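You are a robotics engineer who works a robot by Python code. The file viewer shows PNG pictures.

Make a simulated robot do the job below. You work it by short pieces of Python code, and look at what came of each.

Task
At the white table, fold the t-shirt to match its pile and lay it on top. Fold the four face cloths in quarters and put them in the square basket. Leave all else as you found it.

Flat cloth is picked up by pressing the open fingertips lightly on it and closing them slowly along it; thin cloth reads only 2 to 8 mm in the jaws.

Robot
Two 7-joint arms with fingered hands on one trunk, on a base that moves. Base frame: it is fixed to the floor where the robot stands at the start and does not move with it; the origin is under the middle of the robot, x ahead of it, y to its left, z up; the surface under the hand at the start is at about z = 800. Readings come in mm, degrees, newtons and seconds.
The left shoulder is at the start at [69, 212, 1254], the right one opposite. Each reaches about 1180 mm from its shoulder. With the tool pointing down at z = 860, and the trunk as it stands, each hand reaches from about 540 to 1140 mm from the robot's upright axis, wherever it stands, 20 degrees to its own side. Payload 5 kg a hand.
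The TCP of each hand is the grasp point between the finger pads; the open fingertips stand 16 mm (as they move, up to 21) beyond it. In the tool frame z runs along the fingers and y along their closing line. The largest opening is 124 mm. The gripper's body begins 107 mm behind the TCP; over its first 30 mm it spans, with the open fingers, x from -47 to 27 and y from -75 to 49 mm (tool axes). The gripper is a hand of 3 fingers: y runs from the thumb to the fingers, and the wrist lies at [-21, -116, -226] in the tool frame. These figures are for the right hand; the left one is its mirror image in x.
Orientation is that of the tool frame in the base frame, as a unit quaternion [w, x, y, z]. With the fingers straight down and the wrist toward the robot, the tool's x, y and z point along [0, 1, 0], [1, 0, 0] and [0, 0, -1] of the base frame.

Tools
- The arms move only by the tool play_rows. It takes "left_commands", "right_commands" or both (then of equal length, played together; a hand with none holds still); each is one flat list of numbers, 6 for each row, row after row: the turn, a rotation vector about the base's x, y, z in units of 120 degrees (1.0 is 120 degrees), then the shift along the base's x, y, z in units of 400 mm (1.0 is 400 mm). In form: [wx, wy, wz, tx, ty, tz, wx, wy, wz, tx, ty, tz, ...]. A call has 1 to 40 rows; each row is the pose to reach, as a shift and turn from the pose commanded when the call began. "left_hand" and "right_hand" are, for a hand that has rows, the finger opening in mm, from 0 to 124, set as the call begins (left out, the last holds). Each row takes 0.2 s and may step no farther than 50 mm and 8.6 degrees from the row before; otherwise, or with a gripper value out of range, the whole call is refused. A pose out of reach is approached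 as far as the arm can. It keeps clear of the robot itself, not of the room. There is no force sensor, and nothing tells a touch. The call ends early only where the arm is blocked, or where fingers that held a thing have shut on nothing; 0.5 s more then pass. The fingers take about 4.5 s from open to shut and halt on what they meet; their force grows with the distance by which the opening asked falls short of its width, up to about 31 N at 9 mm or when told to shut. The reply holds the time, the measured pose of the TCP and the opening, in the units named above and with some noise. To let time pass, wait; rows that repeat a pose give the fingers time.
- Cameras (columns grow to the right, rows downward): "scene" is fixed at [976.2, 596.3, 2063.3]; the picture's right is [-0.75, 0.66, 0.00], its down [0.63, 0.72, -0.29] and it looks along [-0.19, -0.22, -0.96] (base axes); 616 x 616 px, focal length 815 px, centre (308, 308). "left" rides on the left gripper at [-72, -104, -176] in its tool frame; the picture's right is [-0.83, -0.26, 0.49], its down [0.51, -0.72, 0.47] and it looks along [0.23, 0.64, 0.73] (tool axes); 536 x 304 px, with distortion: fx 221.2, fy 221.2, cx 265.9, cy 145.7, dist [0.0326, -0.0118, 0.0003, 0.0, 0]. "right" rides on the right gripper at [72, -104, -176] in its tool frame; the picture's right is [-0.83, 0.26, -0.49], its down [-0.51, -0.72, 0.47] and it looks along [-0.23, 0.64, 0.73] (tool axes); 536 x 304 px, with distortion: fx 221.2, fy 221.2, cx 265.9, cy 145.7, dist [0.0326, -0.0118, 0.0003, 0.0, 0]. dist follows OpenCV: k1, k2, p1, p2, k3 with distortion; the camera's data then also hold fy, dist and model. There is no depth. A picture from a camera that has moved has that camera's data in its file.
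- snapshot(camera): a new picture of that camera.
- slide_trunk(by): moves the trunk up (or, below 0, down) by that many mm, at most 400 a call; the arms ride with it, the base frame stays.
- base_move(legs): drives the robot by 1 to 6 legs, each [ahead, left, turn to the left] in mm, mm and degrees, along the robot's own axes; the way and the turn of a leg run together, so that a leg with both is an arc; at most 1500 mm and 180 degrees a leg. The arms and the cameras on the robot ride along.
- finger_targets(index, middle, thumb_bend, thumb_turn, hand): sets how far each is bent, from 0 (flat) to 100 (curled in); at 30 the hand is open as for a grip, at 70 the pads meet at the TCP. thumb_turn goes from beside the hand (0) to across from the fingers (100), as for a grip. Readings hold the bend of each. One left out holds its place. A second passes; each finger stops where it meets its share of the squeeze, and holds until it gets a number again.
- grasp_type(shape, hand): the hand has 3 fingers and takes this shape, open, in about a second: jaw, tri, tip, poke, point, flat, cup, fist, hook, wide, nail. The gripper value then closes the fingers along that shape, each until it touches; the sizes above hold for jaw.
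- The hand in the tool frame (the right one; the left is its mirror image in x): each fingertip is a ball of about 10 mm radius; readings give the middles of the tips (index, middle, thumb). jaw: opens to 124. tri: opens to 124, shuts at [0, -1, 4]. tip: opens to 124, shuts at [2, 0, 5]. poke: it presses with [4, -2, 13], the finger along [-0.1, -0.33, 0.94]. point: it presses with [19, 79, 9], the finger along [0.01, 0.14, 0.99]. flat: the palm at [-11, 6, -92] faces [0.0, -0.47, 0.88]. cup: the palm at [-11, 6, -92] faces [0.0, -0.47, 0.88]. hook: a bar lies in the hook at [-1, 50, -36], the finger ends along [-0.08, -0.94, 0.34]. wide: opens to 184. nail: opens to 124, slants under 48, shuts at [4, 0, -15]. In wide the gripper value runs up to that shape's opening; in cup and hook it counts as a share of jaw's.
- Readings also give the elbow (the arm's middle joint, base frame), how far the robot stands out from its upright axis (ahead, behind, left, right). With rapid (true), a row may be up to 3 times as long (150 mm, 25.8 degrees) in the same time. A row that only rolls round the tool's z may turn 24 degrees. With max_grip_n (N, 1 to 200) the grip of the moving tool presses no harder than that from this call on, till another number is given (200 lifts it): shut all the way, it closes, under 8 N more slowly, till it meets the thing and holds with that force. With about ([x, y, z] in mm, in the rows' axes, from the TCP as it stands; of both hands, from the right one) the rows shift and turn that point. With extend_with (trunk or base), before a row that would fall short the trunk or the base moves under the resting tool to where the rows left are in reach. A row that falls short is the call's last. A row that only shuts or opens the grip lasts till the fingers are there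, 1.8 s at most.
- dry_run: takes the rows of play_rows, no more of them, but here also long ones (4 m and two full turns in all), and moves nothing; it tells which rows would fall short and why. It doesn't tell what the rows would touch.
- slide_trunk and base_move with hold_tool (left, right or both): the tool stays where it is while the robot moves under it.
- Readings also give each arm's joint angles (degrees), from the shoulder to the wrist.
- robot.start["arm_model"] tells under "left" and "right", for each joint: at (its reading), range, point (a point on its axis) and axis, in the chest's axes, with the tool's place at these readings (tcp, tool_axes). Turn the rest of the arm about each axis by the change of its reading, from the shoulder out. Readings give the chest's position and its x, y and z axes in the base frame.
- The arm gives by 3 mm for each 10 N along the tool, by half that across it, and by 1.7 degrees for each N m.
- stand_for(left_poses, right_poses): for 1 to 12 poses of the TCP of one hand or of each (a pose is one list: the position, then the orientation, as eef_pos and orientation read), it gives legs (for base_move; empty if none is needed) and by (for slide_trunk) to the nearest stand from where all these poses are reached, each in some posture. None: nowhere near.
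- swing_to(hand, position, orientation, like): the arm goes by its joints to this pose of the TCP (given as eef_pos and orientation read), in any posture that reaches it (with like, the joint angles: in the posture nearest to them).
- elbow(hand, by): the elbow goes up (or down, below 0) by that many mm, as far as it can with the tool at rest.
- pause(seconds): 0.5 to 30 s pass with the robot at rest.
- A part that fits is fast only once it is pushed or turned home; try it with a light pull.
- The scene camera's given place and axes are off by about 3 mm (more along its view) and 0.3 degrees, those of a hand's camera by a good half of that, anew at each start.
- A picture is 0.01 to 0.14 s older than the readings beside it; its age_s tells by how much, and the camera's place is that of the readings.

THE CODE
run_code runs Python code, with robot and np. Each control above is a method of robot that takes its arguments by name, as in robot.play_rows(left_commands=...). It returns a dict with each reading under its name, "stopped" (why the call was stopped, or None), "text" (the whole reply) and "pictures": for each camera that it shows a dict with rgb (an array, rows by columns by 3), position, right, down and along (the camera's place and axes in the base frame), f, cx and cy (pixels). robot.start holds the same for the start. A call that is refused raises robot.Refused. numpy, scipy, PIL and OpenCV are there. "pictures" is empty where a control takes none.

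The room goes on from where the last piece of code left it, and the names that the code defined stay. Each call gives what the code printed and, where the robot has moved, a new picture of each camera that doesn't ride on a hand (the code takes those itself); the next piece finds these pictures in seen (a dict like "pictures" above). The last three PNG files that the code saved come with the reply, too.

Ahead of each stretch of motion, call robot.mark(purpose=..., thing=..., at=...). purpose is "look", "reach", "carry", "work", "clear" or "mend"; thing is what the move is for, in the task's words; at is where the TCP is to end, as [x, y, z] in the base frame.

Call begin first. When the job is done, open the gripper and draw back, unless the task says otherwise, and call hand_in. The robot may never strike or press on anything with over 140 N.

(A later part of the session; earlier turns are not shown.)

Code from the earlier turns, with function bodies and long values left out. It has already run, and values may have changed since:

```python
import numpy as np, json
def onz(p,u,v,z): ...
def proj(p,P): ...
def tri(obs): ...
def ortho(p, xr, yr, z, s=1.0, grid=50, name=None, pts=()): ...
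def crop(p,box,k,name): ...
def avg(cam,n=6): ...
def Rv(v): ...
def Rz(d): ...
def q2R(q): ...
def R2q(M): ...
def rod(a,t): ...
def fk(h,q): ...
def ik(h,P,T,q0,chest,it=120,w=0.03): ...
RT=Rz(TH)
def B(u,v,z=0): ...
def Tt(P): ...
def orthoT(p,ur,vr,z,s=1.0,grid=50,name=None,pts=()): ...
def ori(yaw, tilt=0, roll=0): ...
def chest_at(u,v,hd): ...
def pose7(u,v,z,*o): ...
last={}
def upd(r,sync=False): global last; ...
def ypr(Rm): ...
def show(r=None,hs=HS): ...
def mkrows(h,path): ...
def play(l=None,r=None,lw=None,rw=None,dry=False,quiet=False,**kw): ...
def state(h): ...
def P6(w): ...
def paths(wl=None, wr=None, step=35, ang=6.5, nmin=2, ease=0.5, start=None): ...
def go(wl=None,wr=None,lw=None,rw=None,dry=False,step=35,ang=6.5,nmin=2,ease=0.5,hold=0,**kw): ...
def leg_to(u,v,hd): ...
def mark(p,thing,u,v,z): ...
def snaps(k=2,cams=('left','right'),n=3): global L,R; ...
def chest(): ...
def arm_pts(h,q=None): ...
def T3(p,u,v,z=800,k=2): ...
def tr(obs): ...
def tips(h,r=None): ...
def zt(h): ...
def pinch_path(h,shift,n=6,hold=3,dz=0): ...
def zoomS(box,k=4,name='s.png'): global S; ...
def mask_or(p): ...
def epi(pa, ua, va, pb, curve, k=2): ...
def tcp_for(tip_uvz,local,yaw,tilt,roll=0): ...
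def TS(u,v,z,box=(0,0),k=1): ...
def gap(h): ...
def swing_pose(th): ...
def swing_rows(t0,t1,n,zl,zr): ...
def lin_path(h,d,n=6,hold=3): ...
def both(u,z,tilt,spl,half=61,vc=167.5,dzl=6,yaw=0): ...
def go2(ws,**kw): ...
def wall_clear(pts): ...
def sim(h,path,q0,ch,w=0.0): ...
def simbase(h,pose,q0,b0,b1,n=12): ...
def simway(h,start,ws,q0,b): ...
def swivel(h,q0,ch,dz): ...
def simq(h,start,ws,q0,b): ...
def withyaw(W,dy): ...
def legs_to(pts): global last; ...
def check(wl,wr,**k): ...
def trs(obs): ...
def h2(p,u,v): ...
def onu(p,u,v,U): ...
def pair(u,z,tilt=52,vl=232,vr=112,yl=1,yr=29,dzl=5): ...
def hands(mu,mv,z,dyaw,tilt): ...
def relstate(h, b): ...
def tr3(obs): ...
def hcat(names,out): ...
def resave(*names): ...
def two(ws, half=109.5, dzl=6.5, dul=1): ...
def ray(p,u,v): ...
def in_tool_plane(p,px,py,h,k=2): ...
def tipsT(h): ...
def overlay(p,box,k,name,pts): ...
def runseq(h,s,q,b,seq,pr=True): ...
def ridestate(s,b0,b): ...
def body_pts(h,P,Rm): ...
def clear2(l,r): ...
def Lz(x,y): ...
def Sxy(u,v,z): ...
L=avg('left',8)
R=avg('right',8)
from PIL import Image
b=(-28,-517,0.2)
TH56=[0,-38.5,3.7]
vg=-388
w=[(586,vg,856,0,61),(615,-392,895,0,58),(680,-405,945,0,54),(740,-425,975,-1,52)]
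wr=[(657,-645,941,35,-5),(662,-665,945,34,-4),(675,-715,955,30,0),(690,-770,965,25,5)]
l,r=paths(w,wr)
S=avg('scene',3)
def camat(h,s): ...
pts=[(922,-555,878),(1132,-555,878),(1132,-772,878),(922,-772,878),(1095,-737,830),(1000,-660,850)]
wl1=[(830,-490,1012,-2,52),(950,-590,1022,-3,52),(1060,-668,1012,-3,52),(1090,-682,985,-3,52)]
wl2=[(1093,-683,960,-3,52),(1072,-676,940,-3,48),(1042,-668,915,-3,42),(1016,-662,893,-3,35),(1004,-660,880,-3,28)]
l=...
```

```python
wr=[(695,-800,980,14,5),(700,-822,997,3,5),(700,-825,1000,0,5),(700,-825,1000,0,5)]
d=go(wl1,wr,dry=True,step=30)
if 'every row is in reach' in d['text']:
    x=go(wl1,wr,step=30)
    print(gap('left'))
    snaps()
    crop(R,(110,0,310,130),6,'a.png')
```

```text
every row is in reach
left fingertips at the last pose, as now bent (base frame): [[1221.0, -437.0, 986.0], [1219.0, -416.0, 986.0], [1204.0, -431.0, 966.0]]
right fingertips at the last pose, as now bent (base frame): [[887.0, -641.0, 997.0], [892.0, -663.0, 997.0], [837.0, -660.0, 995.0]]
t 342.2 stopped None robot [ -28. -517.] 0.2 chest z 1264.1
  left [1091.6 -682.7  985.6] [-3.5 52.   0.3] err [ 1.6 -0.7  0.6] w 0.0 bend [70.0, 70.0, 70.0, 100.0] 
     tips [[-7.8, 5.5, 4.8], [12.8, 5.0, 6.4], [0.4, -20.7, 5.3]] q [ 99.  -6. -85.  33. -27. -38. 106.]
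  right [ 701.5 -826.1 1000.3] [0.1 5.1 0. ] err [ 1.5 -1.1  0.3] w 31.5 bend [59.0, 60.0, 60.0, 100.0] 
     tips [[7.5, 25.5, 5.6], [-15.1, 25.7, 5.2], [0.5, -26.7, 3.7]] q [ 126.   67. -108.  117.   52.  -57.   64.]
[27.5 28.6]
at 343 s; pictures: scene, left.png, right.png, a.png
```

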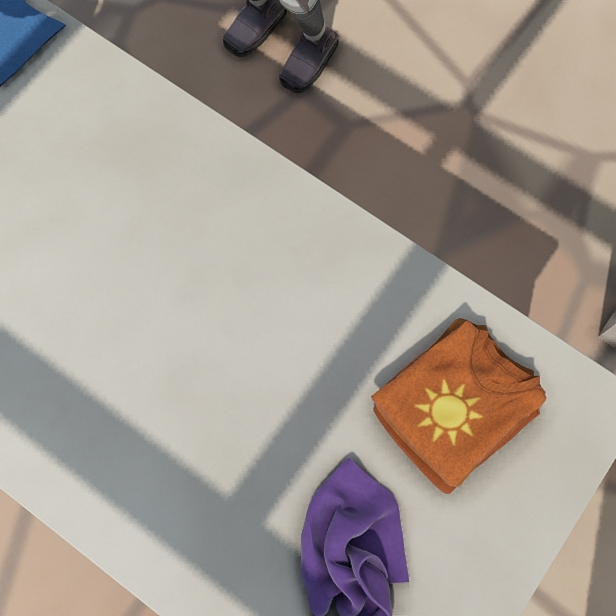

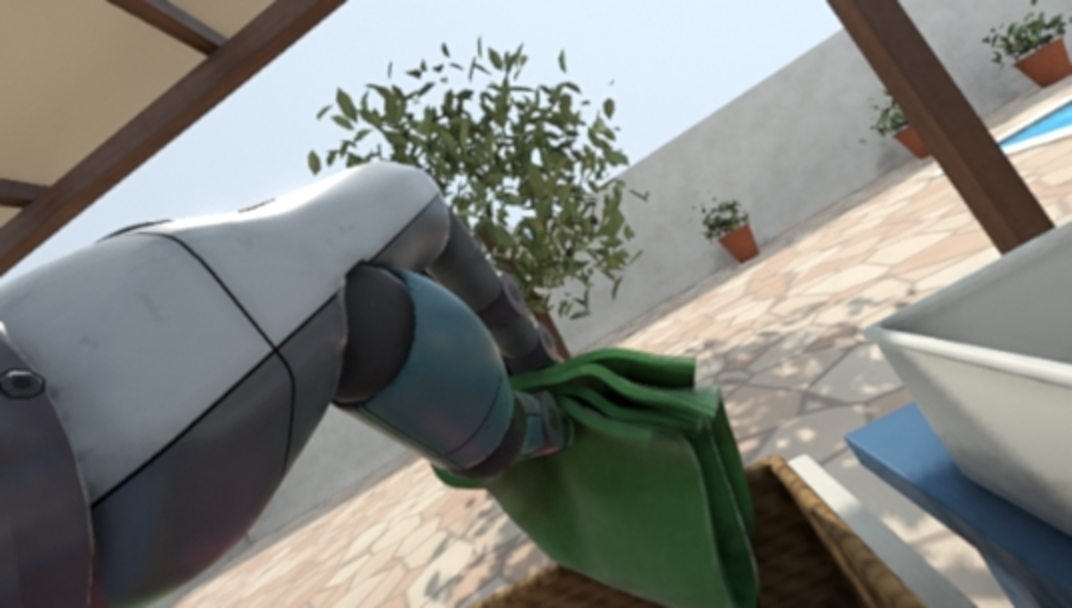

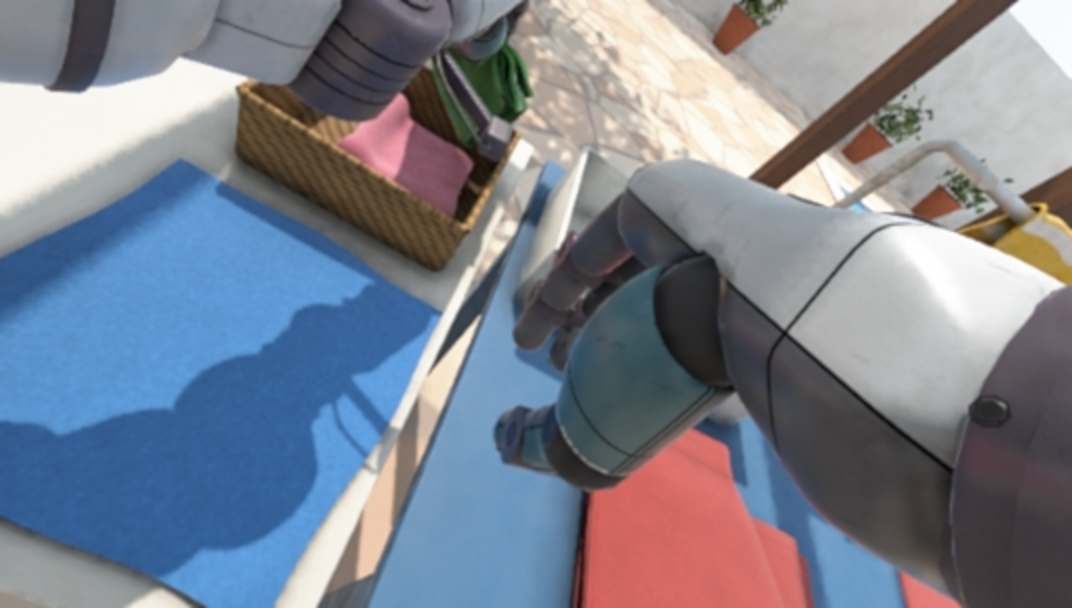

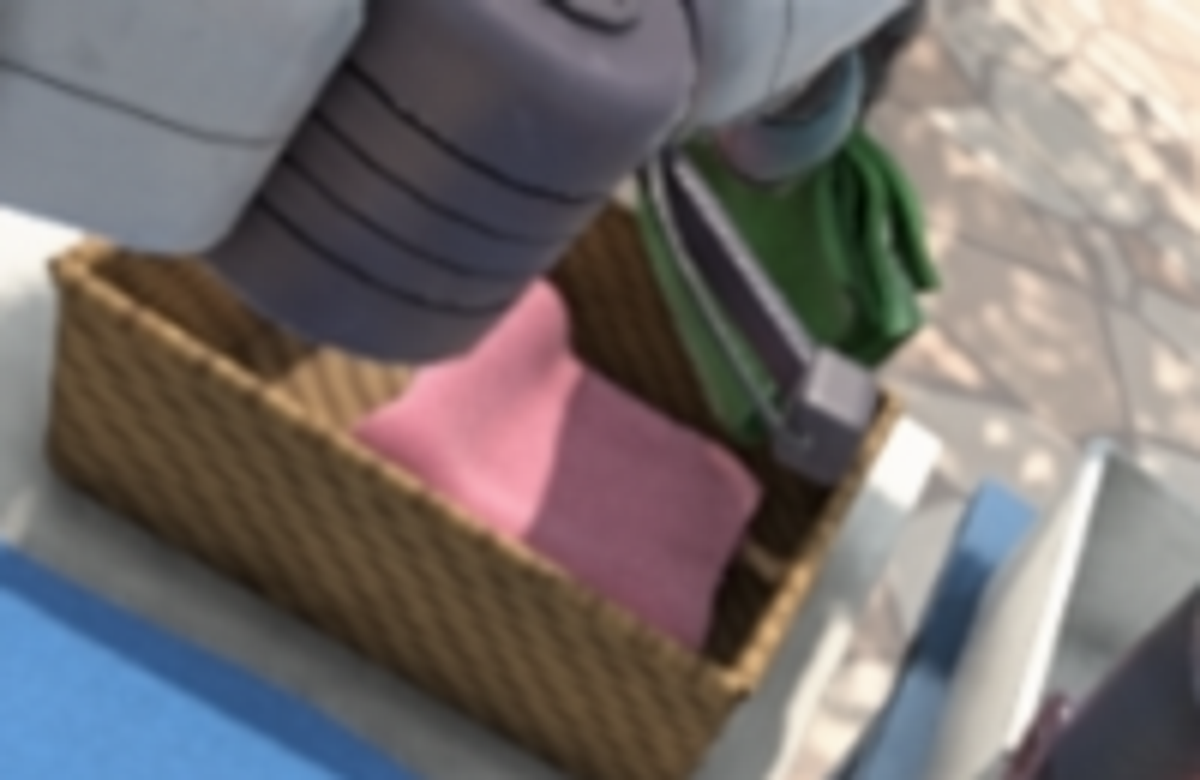

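```python
wl2=[(1092,-683,963,-3,52),(1072,-678,944,-3,49),(1045,-671,921,-3,43),(1019,-665,898,-3,36),(1005,-662,884,-3,29)]
x=go(wl2,step=16,ang=5)
print(gap('left'),tipsT('left').round(1))
snaps()
crop(R,(110,0,310,130),6,'a.png')
```

```text
t 345.0 stopped None robot [ -28. -517.] 0.2 chest z 1262.6
  left [1006.1 -662.9  884.2] [-3.2 29.2  0.2] err [ 1.1 -0.9  0.2] w 0.0 bend [70.0, 71.0, 70.0, 100.0] 
     tips [[-7.5, 3.3, 4.4], [12.8, 5.0, 6.4], [1.3, -20.0, 4.6]] q [ 96.   3. -84.  53.   6. -48.  79.]
[24.9 27.6] [[1010.7 -670.6  881.9]
 [1014.2 -650.5  881.1]
 [ 991.  -660.7  870.4]]
at 346 s; pictures: scene, left.png, right.png, a.png
```

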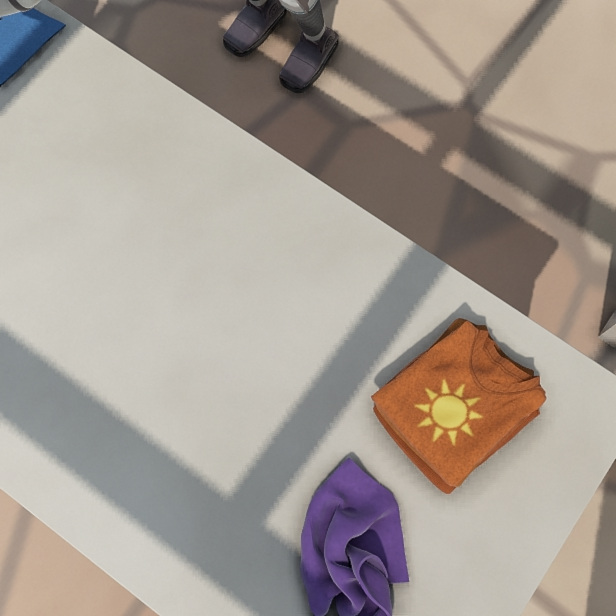

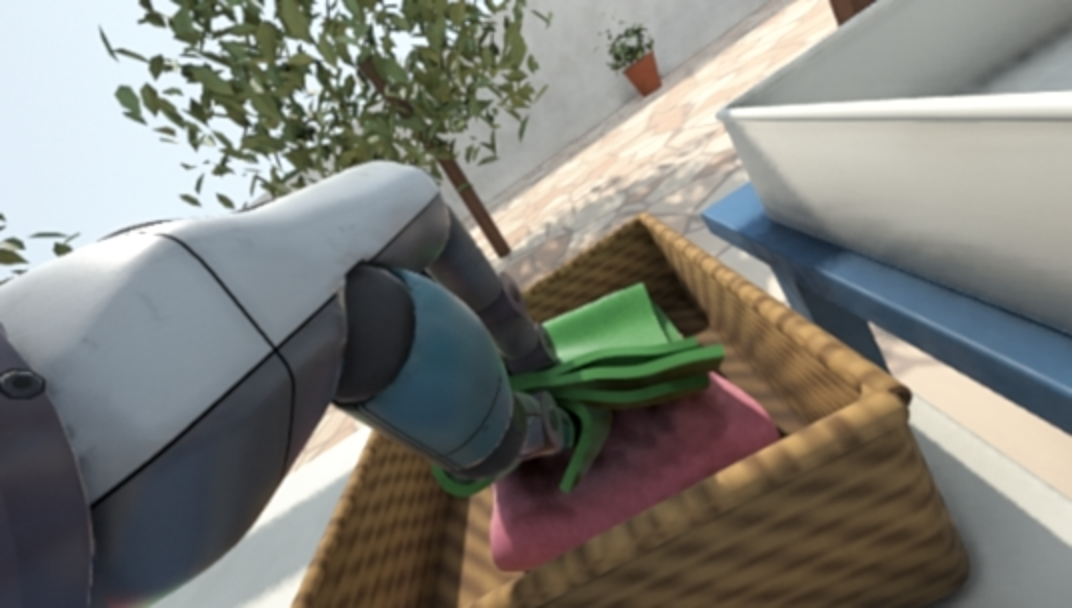

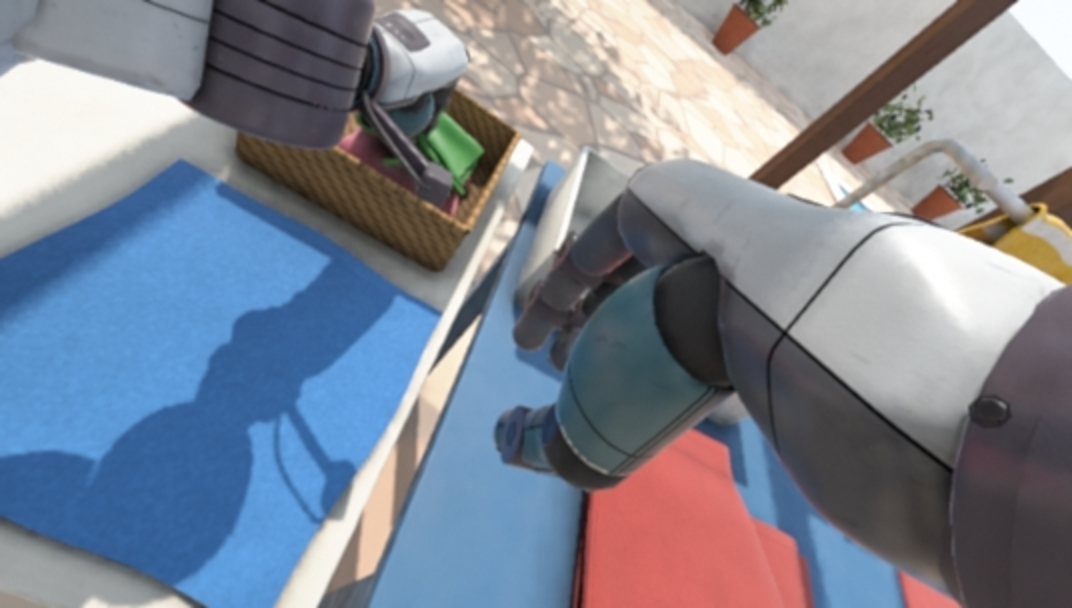

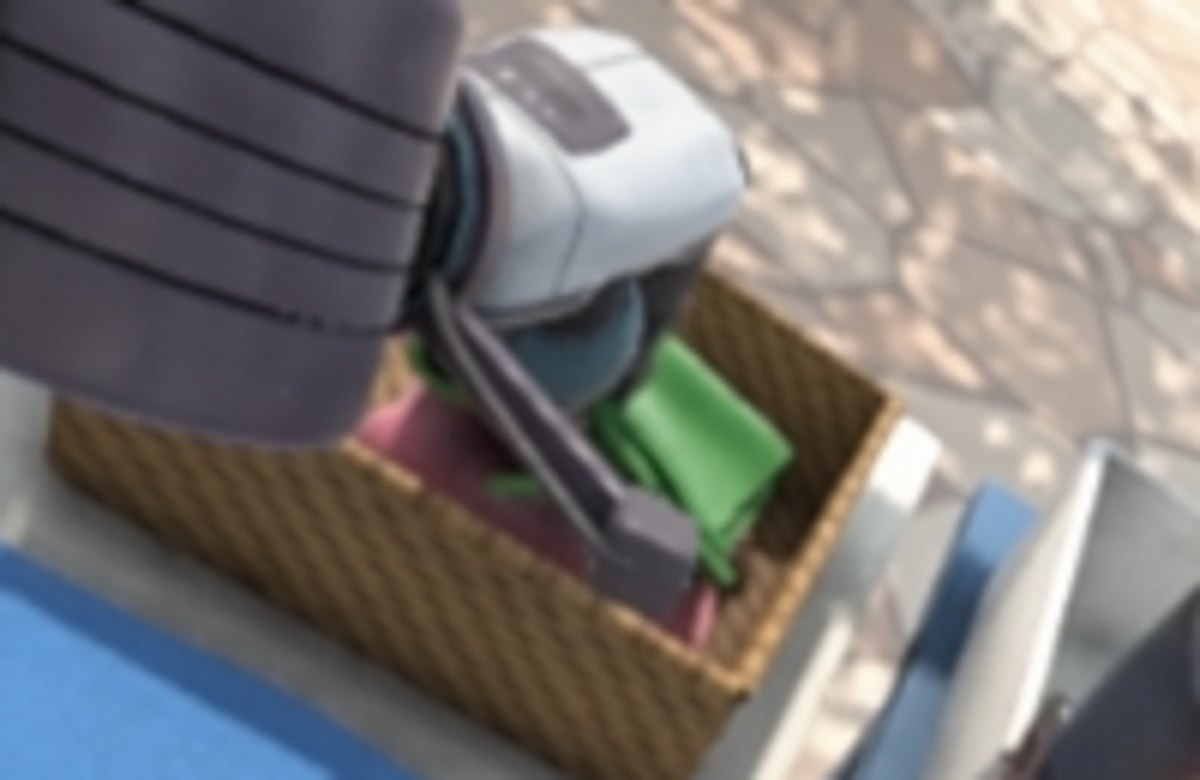

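```python
crop(L,(200,120,410,300),6,'b.png')
print('curl corner',tr([(L,567,489),(R,(110+497/6)*2,(484/6)*2)]))
print('tube top',tr([(L,642,284),(R,(110+793/6)*2,(455/6)*2)]))
print('corner2',tr([(L,723,352),(R,(110+735/6)*2,(583/6)*2)]))
print('pink near-left',tr([(L,500,565),(R,(110+355/6)*2,(432/6)*2)]))
```

```text
curl corner (array([ 957.9, -665.4,  859.5]), [3.3, 3.3])
tube top (array([1048.5, -738.7,  876.4]), [4.9, 4.9])
corner2 (array([1020.3, -749.6,  831.7]), [3.6, 3.6])
pink near-left (array([ 961.8, -616.4,  839.3]), [1.3, 1.3])
at 346 s; pictures: b.png
```

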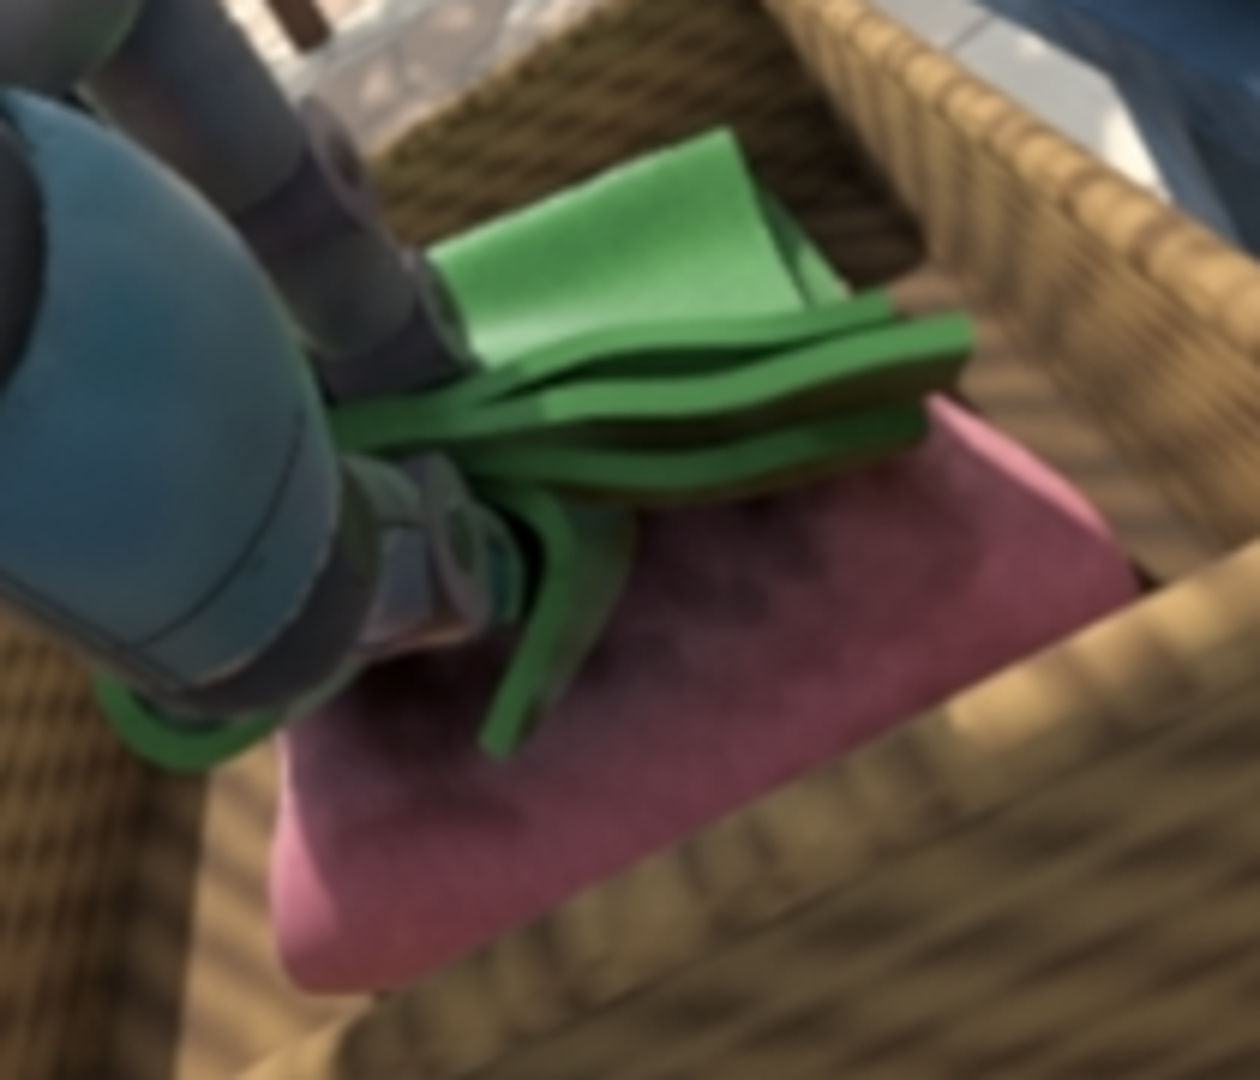

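```python
mark('mend','green face cloth: back to the table edge for a corner grip',700,-420,965)
wl=[(1018,-666,905,-3,35),(1038,-670,950,-3,46),(1030,-660,1010,-3,53),(930,-580,1028,-2,55),(800,-480,1010,-1,56),(715,-425,968,0,57)]
wr=[(700,-825,1000,0,5),(700,-825,1000,0,5),(700,-824,1000,1,5),(690,-805,990,10,4),(660,-740,965,28,0),(630,-680,945,42,0)]
check(wl,wr); l,r=paths(wl,wr,step=30); print(clear2(l,r))
d=go(wl,wr,dry=True,step=30)
if 'every row is in reach' in d['text']:
    x=go(wl,wr,step=30)
    print(gap('left'))
    snaps()
    S=avg('scene',3)
    crop(S,(0,0,200,200),5,'c.png')
```

```text
left 18 err 0.0 wall 583 j4 122.0 q [ 84.  46. -89. 122. -37. -78.  98.] elb [ 339.   16. 1064.]
right 18 err 0.0 wall 1348 j4 119.0 q [ 124.   59. -111.  119.   71.  -41.   26.] elb [  311. -1124.  1281.]
cams 217
75
every row is in reach
left fingertips at the last pose, as now bent (base frame): [[799.0, -267.0, 969.0], [796.0, -246.0, 969.0], [784.0, -261.0, 949.0]]
right fingertips at the last pose, as now bent (base frame): [[772.0, -502.0, 940.0], [791.0, -516.0, 940.0], [748.0, -550.0, 942.0]]
t 350.6 stopped None robot [ -28. -517.] 0.2 chest z 1263.0
  left [ 715.2 -425.4  967.9] [-0.2 57.1 -0. ] err [ 0.2 -0.4 -0.1] w 0.0 bend [69.0, 70.0, 69.0, 100.0] 
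     tips [[-7.5, 3.3, 4.4], [13.2, 6.1, 6.9], [0.5, -19.0, 4.6]] q [ 84.  46. -89. 122. -37. -78.  98.]
  right [ 630.8 -680.2  945.4] [41.8  0.1 -0.2] err [ 0.8 -0.2  0.4] w 31.5 bend [59.0, 60.0, 60.0, 100.0] 
     tips [[7.5, 25.5, 5.6], [-15.1, 25.7, 5.2], [0.5, -26.7, 3.7]] q [ 125.   59. -112.  119.   70.  -41.   27.]
[23.7 28.2]
at 352 s; pictures: scene, left.png, right.png, c.png
```

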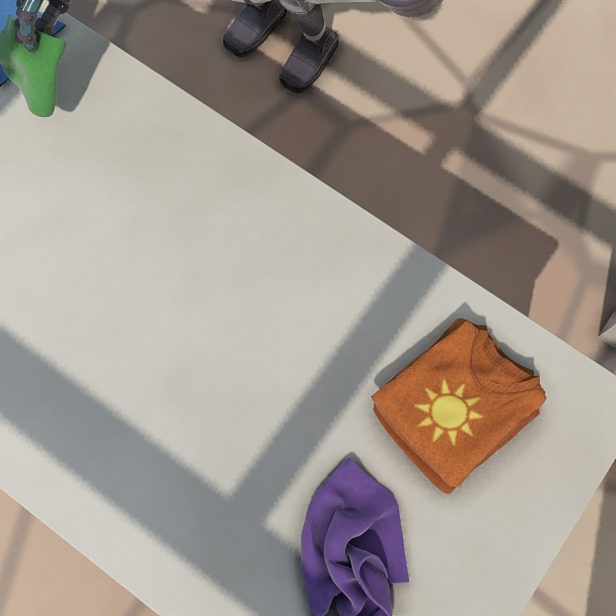

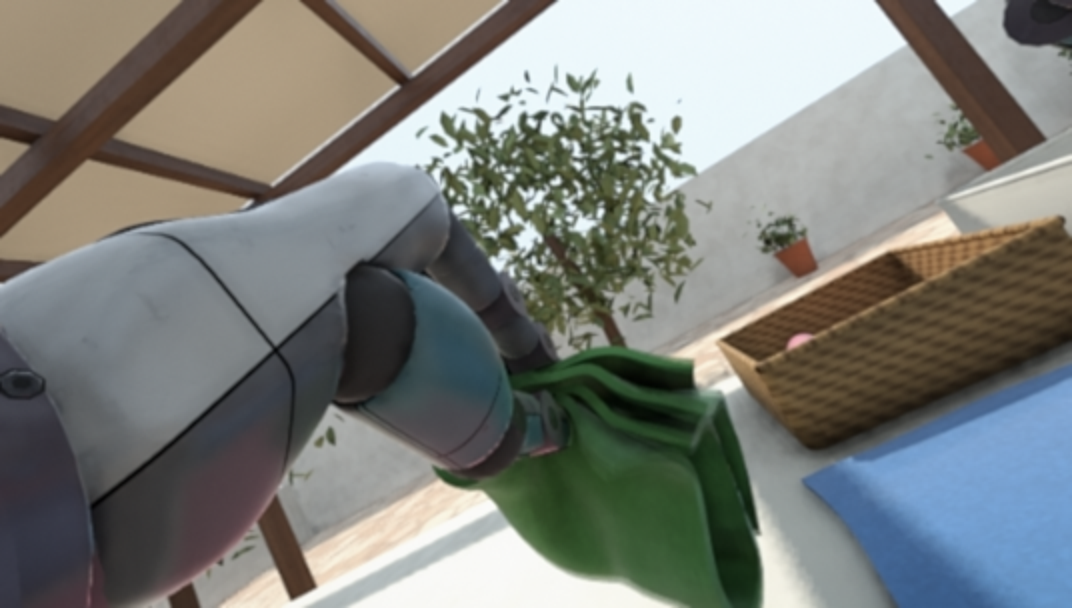

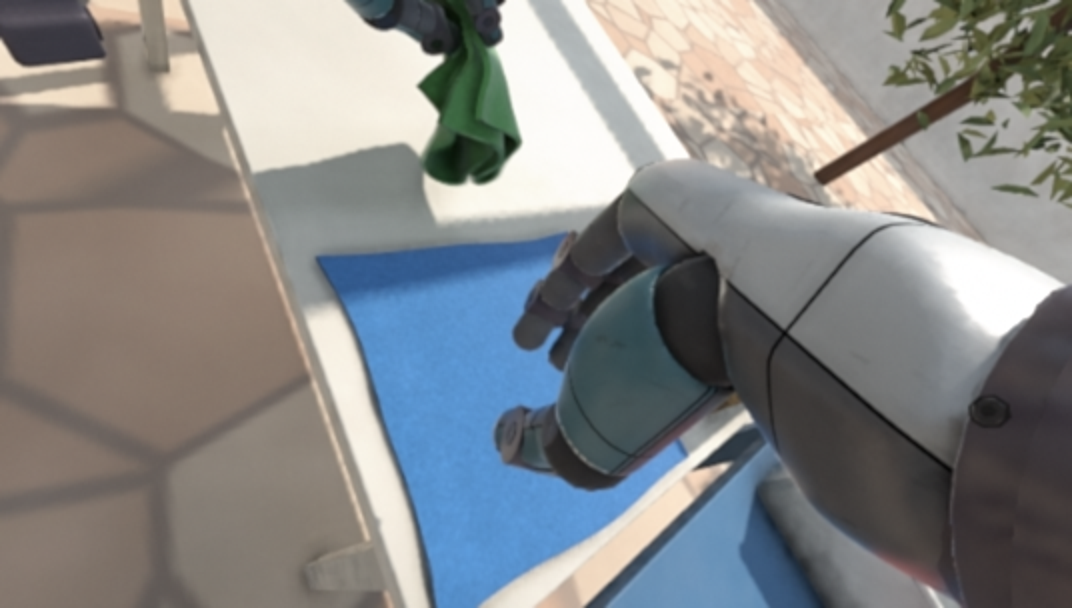

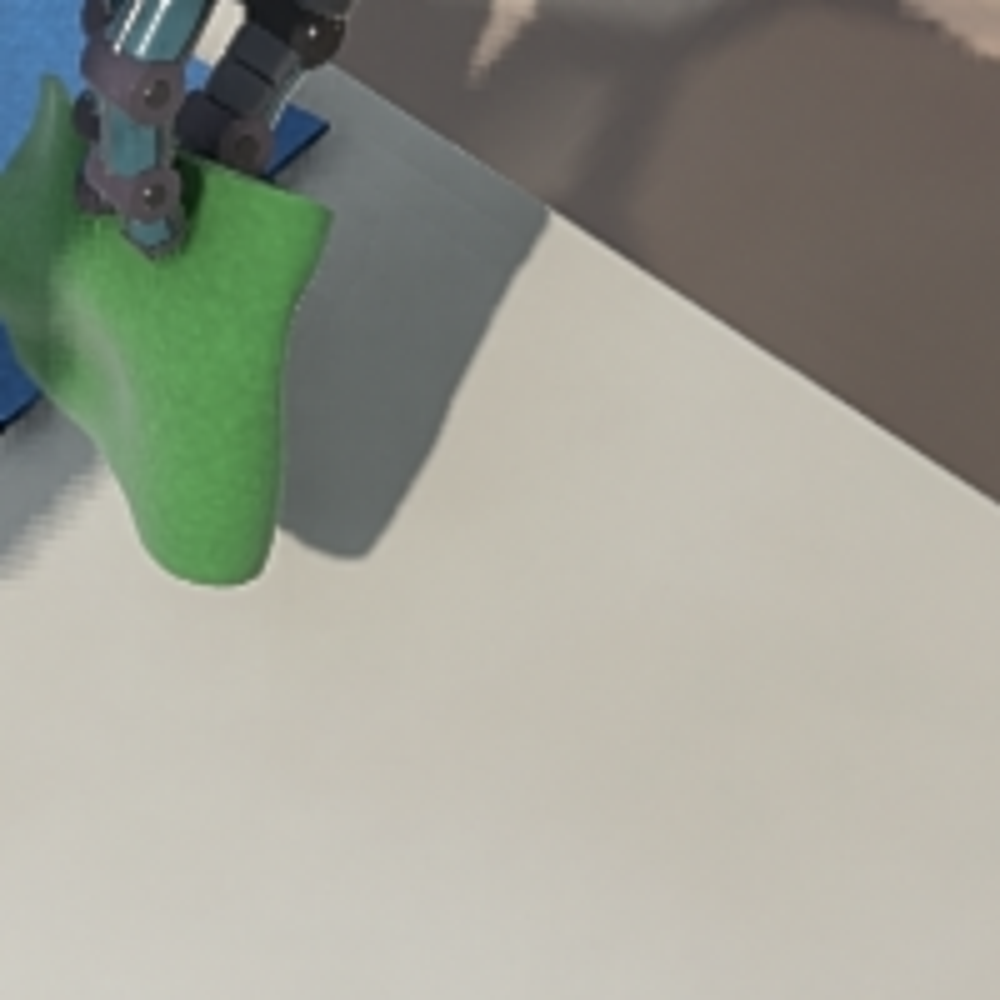

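```python
wl=[(708,-408,940,0,58),(668,-385,917,0,59),(622,-360,893,0,60),(594,-330,866,0,61),(584,-300,847,0,62),(582,-282,839,0,62)]
check(wl,None)
x=go(wl,step=18)
print(gap('left'),tipsT('left').round(1))
snaps()
S=avg('scene',3)
orthoT(R,(500,780),(-440,-160),815,2.5,50,'c1.png')
orthoT(S,(500,780),(-440,-160),815,2.5,50,'c2.png')
hcat(['c1.png','c2.png'],'c.png')
crop(R,(80,0,240,110),6,'a.png')
crop(L,(200,120,410,300),5,'b.png')
```

```text
left 8 err 0.0 wall 481 j4 126.0 q [ 69.  63. -99. 123. -66. -81. 119.] elb [ 205.  102. 1065.]
t 355.4 stopped None robot [ -28. -517.] 0.2 chest z 1262.3
  left [ 582.6 -282.4  839. ] [-0.8 61.9  0.6] err [ 0.6 -0.4  0. ] w 0.0 bend [69.0, 70.0, 69.0, 100.0] 
     tips [[-7.9, 5.2, 4.7], [13.2, 6.1, 6.9], [0.5, -19.0, 4.6]] q [ 69.  63. -99. 123. -66. -80. 119.]
[25.6 28.2] [[ 589.2 -290.3  841.3]
 [ 591.6 -269.2  841.2]
 [ 577.7 -281.8  820.1]]
at 355 s; pictures: scene, c.png, a.png, b.png
```

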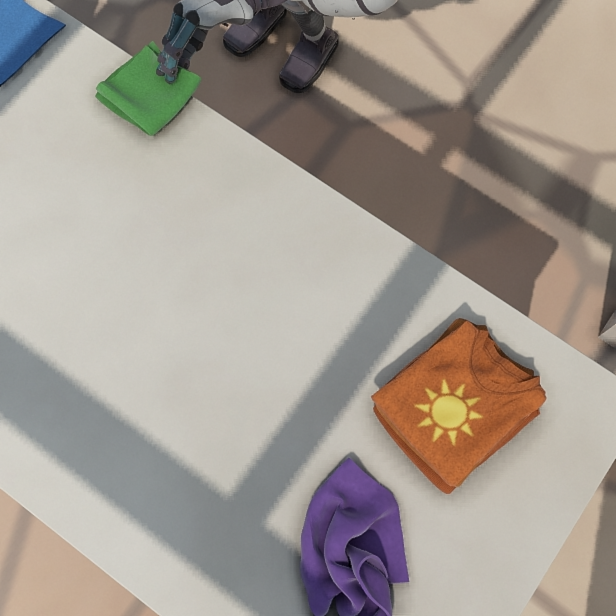

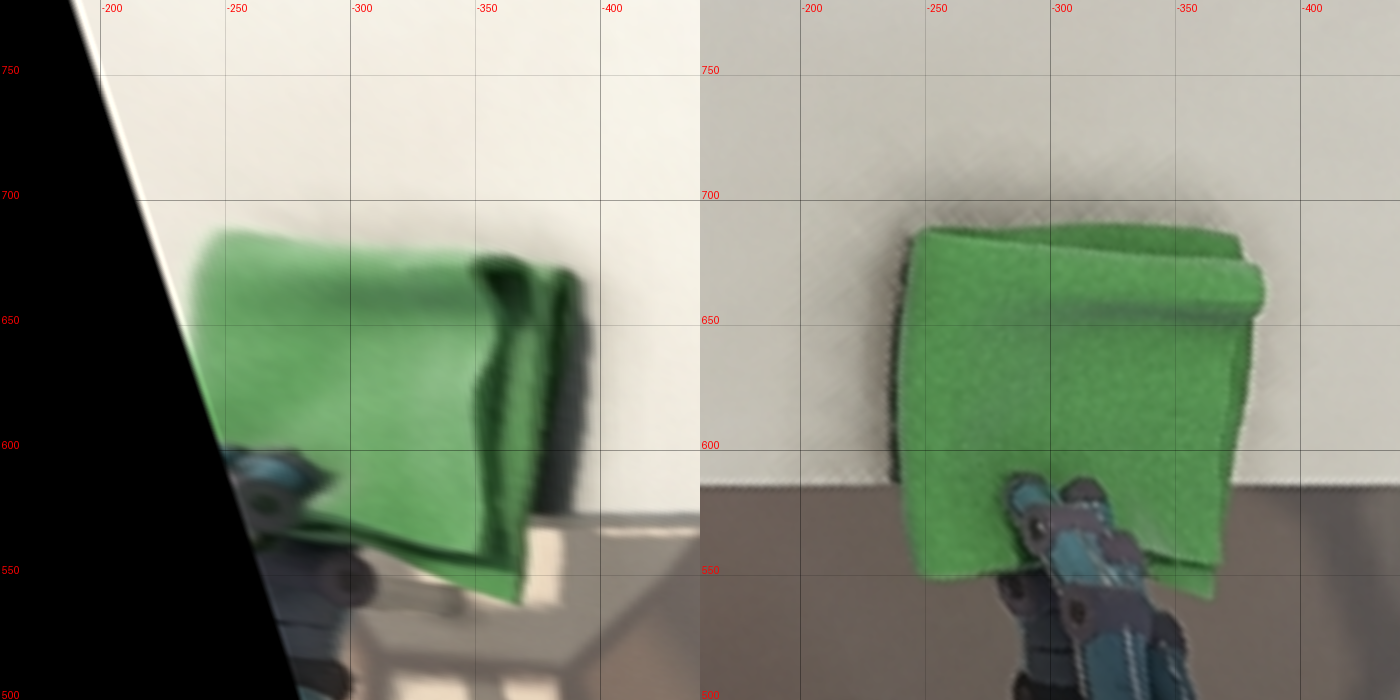

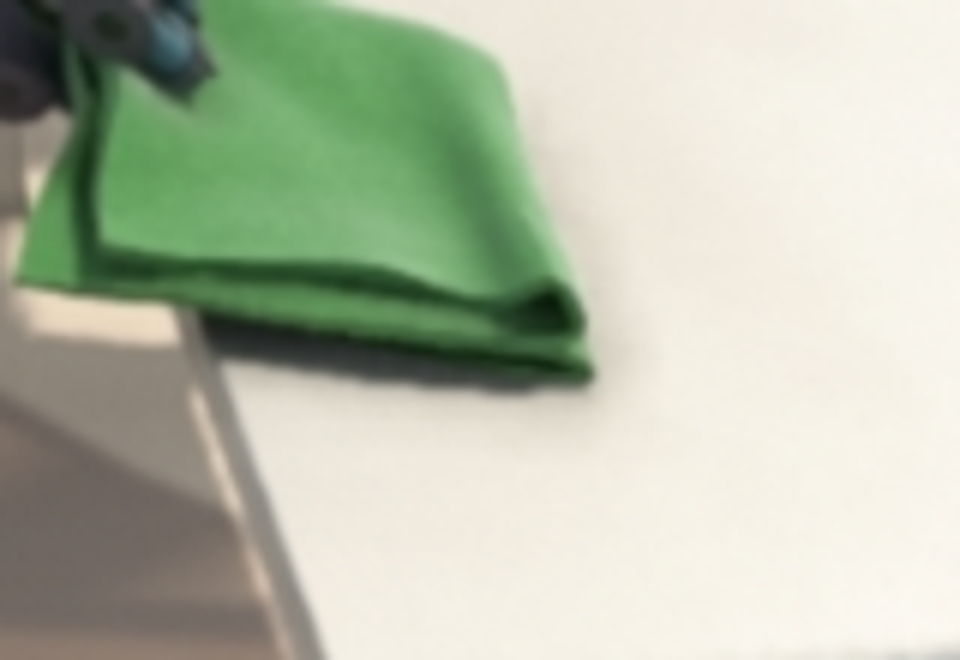

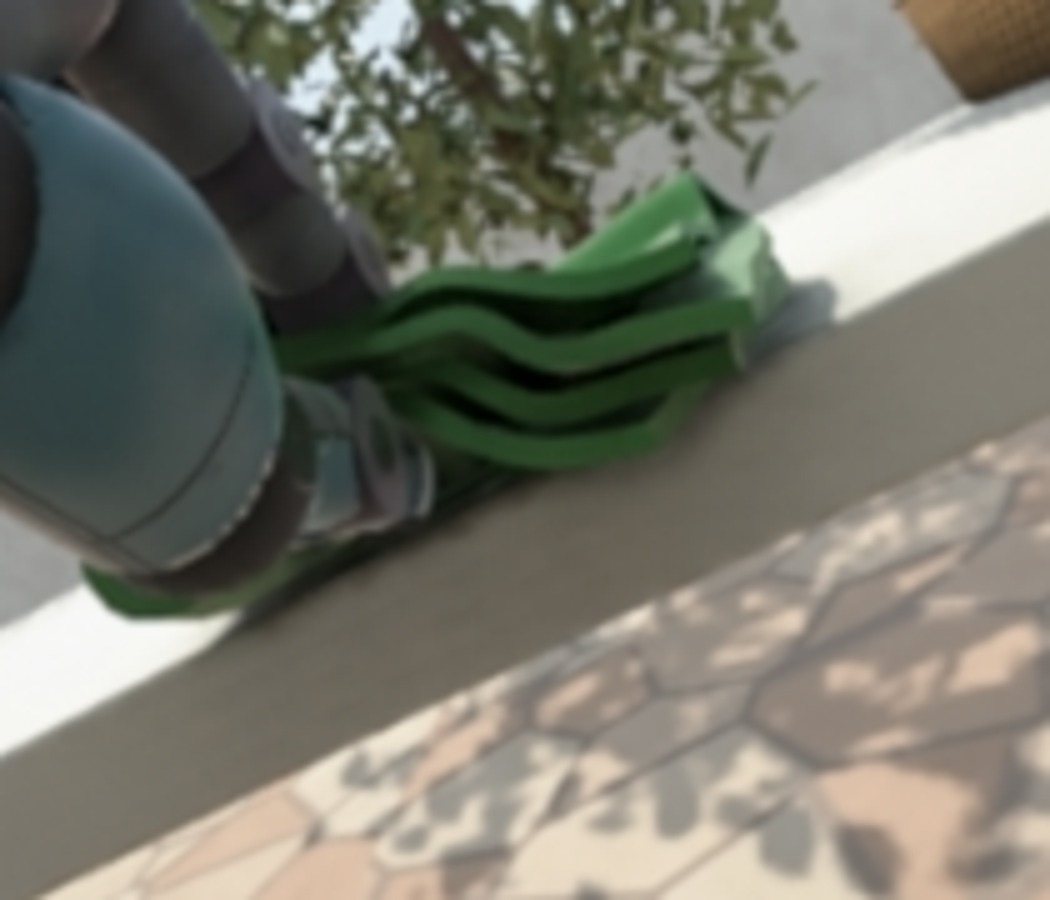

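```python
def hitu(p,px2,py2,u):
    o=Tt(np.array(p['position'],float)); dv=ray(p,(px2-.5)/2,(py2-.5)/2); dv=RT.T@(dv[1] if isinstance(dv,tuple) else dv)
    return (o+dv*(u-o[0])/dv[0]).round(1)
print('top',tr([(L,678,338),(R,193,82)]))
print('2nd',tr([(L,699,362),(R,185,92)]))
print('3rd',tr([(L,694,380),(R,166,94)]))
for u in (545,555,565): print('bottom',hitu(L,662,414,u),'mid',hitu(L,620,426,u))
TR56=[0,-38.5,3.7]
for yw in (35,45):
  for tl in (50,56,62):
    d=np.array([np.cos(np.radians(yw)),np.sin(np.radians(yw))])
    g=np.array([570,-332])
    ws=[[(600,-560,900,yw,25),(515,-450,840,yw,tl-6),tcp_for((*(g-60*d),768),TR56,yw,tl)],[tcp_for((*g,808),TR56,yw,tl)]]
    print(yw,tl); runseq('right',state('right'),np.array(last['right_joint angles']),b,ws)
```

```text
top (array([ 557. , -356. ,  823.4]), [4.0, 4.0])
2nd (array([ 551.6, -357.3,  813.2]), [3.1, 3.1])
3rd (array([ 540.4, -353.7,  808.6]), [4.6, 4.6])
bottom [ 545.  -334.8  806.1] mid [ 545.  -319.3  808.9]
bottom [ 555.  -333.6  804.7] mid [ 555.  -317.2  807.6]
bottom [ 565.  -332.4  803.3] mid [ 565.  -315.1  806.4]
35 50
   right [539.0, -354.0, 800.0, 35.0, 50.0, 0.0] [66.0, 32.0, -93.0, 117.0, -52.0, -54.0, 95.0] {'err': 0.0, 'j4': 132, 'j6': (-54, -37), 'j2': 32} [319.0, -949.0, 930.0]
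   right [588.0, -319.0, 840.0, 35.0, 50.0, 0.0] [72.0, 28.0, -91.0, 114.0, -43.0, -53.0, 92.0] {'err': 0.0, 'j4': 115, 'j6': (-53, -53), 'j2': 27} [358.0, -917.0, 946.0]
35 56
   right [536.0, -356.0, 802.0, 35.0, 56.0, 0.0] [63.0, 32.0, -92.0, 115.0, -63.0, -53.0, 101.0] {'err': 0.0, 'j4': 132, 'j6': (-52, -37), 'j2': 32} [297.0, -951.0, 914.0]
   right [585.0, -321.0, 842.0, 35.0, 56.0, 0.0] [67.0, 28.0, -89.0, 113.0, -55.0, -51.0, 97.0] {'err': 0.0, 'j4': 113, 'j6': (-51, -51), 'j2': 28} [336.0, -920.0, 926.0]
35 62
   right [533.0, -358.0, 804.0, 35.0, 62.0, 0.0] [59.0, 32.0, -90.0, 112.0, -74.0, -52.0, 108.0] {'err': 0.0, 'j4': 131, 'j6': (-52, -38), 'j2': 32} [278.0, -950.0, 900.0]
   right [582.0, -324.0, 844.0, 35.0, 62.0, 0.0] [64.0, 28.0, -87.0, 111.0, -66.0, -50.0, 103.0] {'err': 0.0, 'j4': 111, 'j6': (-51, -50), 'j2': 28} [315.0, -919.0, 908.0]
45 50
   right [543.0, -359.0, 800.0, 45.0, 50.0, 0.0] [54.0, 35.0, -76.0, 116.0, -50.0, -30.0, 87.0] {'err': 0.0, 'j4': 130, 'j6': (-37, -29), 'j2': 34} [248.0, -969.0, 894.0]
   right [585.0, -317.0, 840.0, 45.0, 50.0, 0.0] [62.0, 30.0, -78.0, 113.0, -40.0, -33.0, 82.0] {'err': 0.0, 'j4': 114, 'j6': (-32, -31), 'j2': 29} [306.0, -933.0, 909.0]
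45 56
   right [541.0, -361.0, 802.0, 45.0, 56.0, 0.0] [45.0, 33.0, -67.0, 114.0, -67.0, -23.0, 97.0] {'err': 0.0, 'j4': 129, 'j6': (-37, -23), 'j2': 32} [198.0, -958.0, 863.0]
   right [583.0, -319.0, 842.0, 45.0, 56.0, 0.0] [54.0, 29.0, -71.0, 112.0, -54.0, -27.0, 88.0] {'err': 0.0, 'j4': 112, 'j6': (-26, -24), 'j2': 28} [260.0, -925.0, 875.0]
45 62
   right [538.0, -364.0, 804.0, 45.0, 62.0, 0.0] [38.0, 30.0, -60.0, 111.0, -93.0, -19.0, 117.0] {'err': 0.0, 'j4': 128, 'j6': (-38, -18), 'j2': 30} [151.0, -940.0, 838.0]
   right [580.0, -322.0, 844.0, 45.0, 62.0, 0.0] [42.0, 24.0, -57.0, 110.0, -73.0, -15.0, 97.0] {'err': 0.0, 'j4': 110, 'j6': (-15, -15), 'j2': 24} [184.0, -893.0, 826.0]
at 355 s; pictures: none, as the robot has not moved
```

```python
mark('clear','green face cloth',600,-170,940)
x=play(lin_path('left',[-5,0,2],4,2),lw=56,quiet=True)
print(tipsT('left').round(1))
yw,tl=35,55
dd=np.array([np.cos(np.radians(yw)),np.sin(np.radians(yw))])
g=np.array([566,-328])
preR=tcp_for((*(g-62*dd),772),TR56,yw,tl); print(np.round(preR,1))
wl=[tcp_for((560,-282,786),TH56,0,62),tcp_for((522,-278,783),TH56,0,60),(505,-245,860,-8,50),(530,-190,915,-22,25),(600,-150,940,-35,0)]
wr=[(628,-676,944,42,1),(615,-655,935,41,6),(570,-580,900,38,25),(505,-470,850,36,45),tcp_for((*(g-85*dd),774),TR56,yw,tl)]
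check(wl,wr); l,r=paths(wl,wr); print(clear2(l,r))
d=go(wl,wr,dry=True)
snaps(cams=('left',))
```

```text
[[ 600.3 -291.5  872.7]
 [ 600.3 -267.5  872.4]
 [ 563.1 -283.5  804.8]]
[ 530.8 -352.6  805.7   35.    55.     0. ]
left 14 err 0.0 wall 410 j4 138.0 q [ 89.  81. -72. 117.  82. -47.   1.] elb [ 140.  161. 1214.]
right 14 err 0.0 wall 1146 j4 135.0 q [ 61.  33. -91. 118. -62. -53.  98.] elb [ 278. -963.  909.]
cams 344
203
every row is in reach
left fingertips at the last pose, as now bent (base frame): [[651.0, -39.0, 935.0], [660.0, -17.0, 935.0], [583.0, -2.0, 936.0]]
right fingertips at the last pose, as now bent (base frame): [[587.0, -227.0, 826.0], [604.0, -243.0, 826.0], [571.0, -256.0, 784.0]]
at 357 s; pictures: scene, left.png
```

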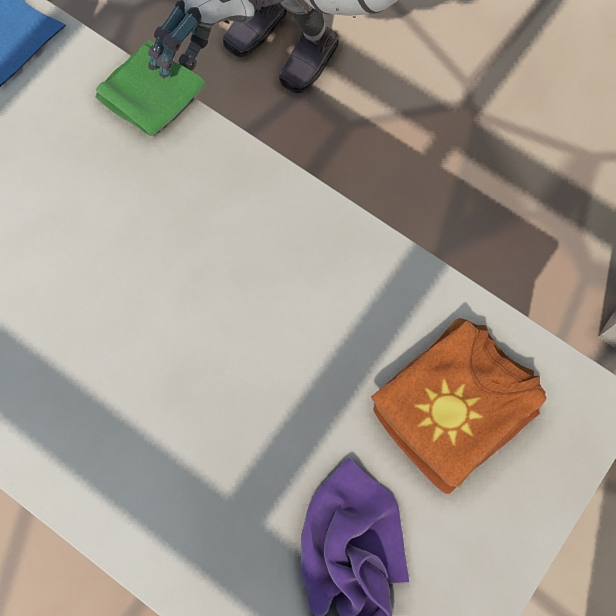

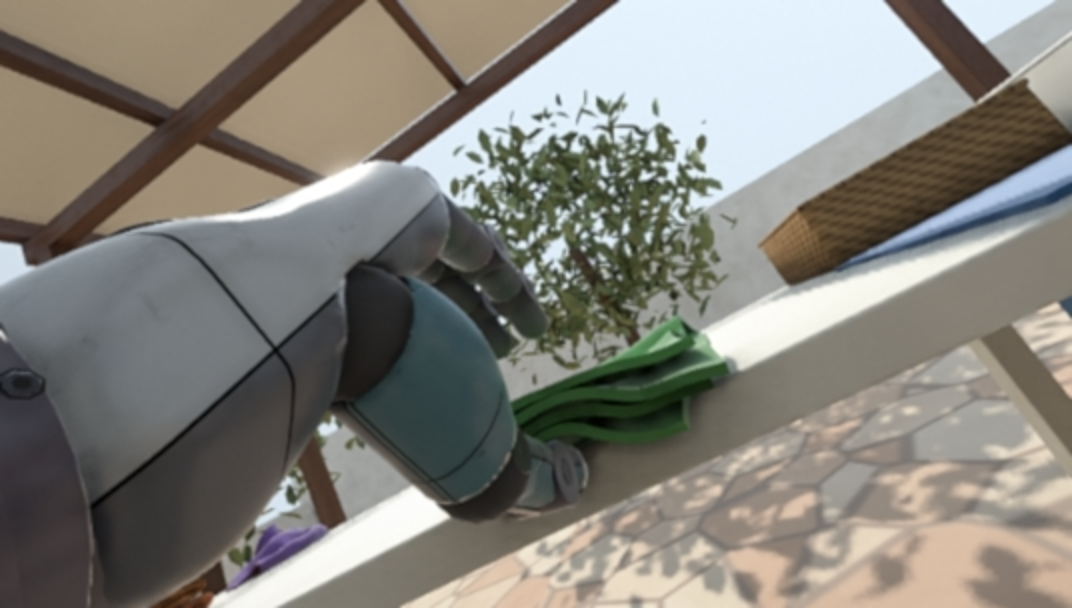

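```python
wl=[tcp_for((561,-282,787),TH56,0,63),tcp_for((520,-280,785),TH56,0,61),(505,-250,862,-8,50),(530,-200,912,-20,28),(595,-165,932,-32,5)]
mark('reach','green face cloth: its four free corners',*preR[:3])
x=go(wl,wr,rw=56)
print(tipsT('right').round(1))
snaps()
S=avg('scene',3)
orthoT(L,(500,720),(-420,-200),815,3,50,'c1.png')
orthoT(S,(500,720),(-420,-200),815,3,50,'c2.png')
hcat(['c1.png','c2.png'],'c.png')
overlay(R,(136,60,386,304),4,'a.png',tips('right'))
Image.open('left.png').save('left.png')
```

```text
t 360.2 stopped None robot [ -28. -517.] 0.2 chest z 1263.0
  left [ 596.2 -165.4  932.1] [-32.1   4.8  -0.3] err [ 1.2 -0.4  0.1] w 56.0 bend [52.0, 52.0, 52.0, 100.0] 
     tips [[-8.2, 38.5, 4.9], [15.8, 38.2, 4.9], [-0.3, -39.0, 3.8]] q [ 92.  83. -78. 120.  76. -39.   9.]
  right [ 513.1 -366.4  807.7] [34.8 55.   0.3] err [ 1.1 -0.6  0. ] w 53.1 bend [52.0, 52.0, 53.0, 100.0] 
     tips [[8.5, 37.5, 4.8], [-15.8, 38.9, 5.1], [-0.5, -38.8, 4.3]] q [ 61.  34. -91. 118. -62. -53.  98.]
[[ 529.1 -344.9  835.7]
 [ 543.9 -364.2  836.6]
 [ 497.9 -377.5  773.5]]
at 360 s; pictures: scene, c.png, a.png, left.png
```

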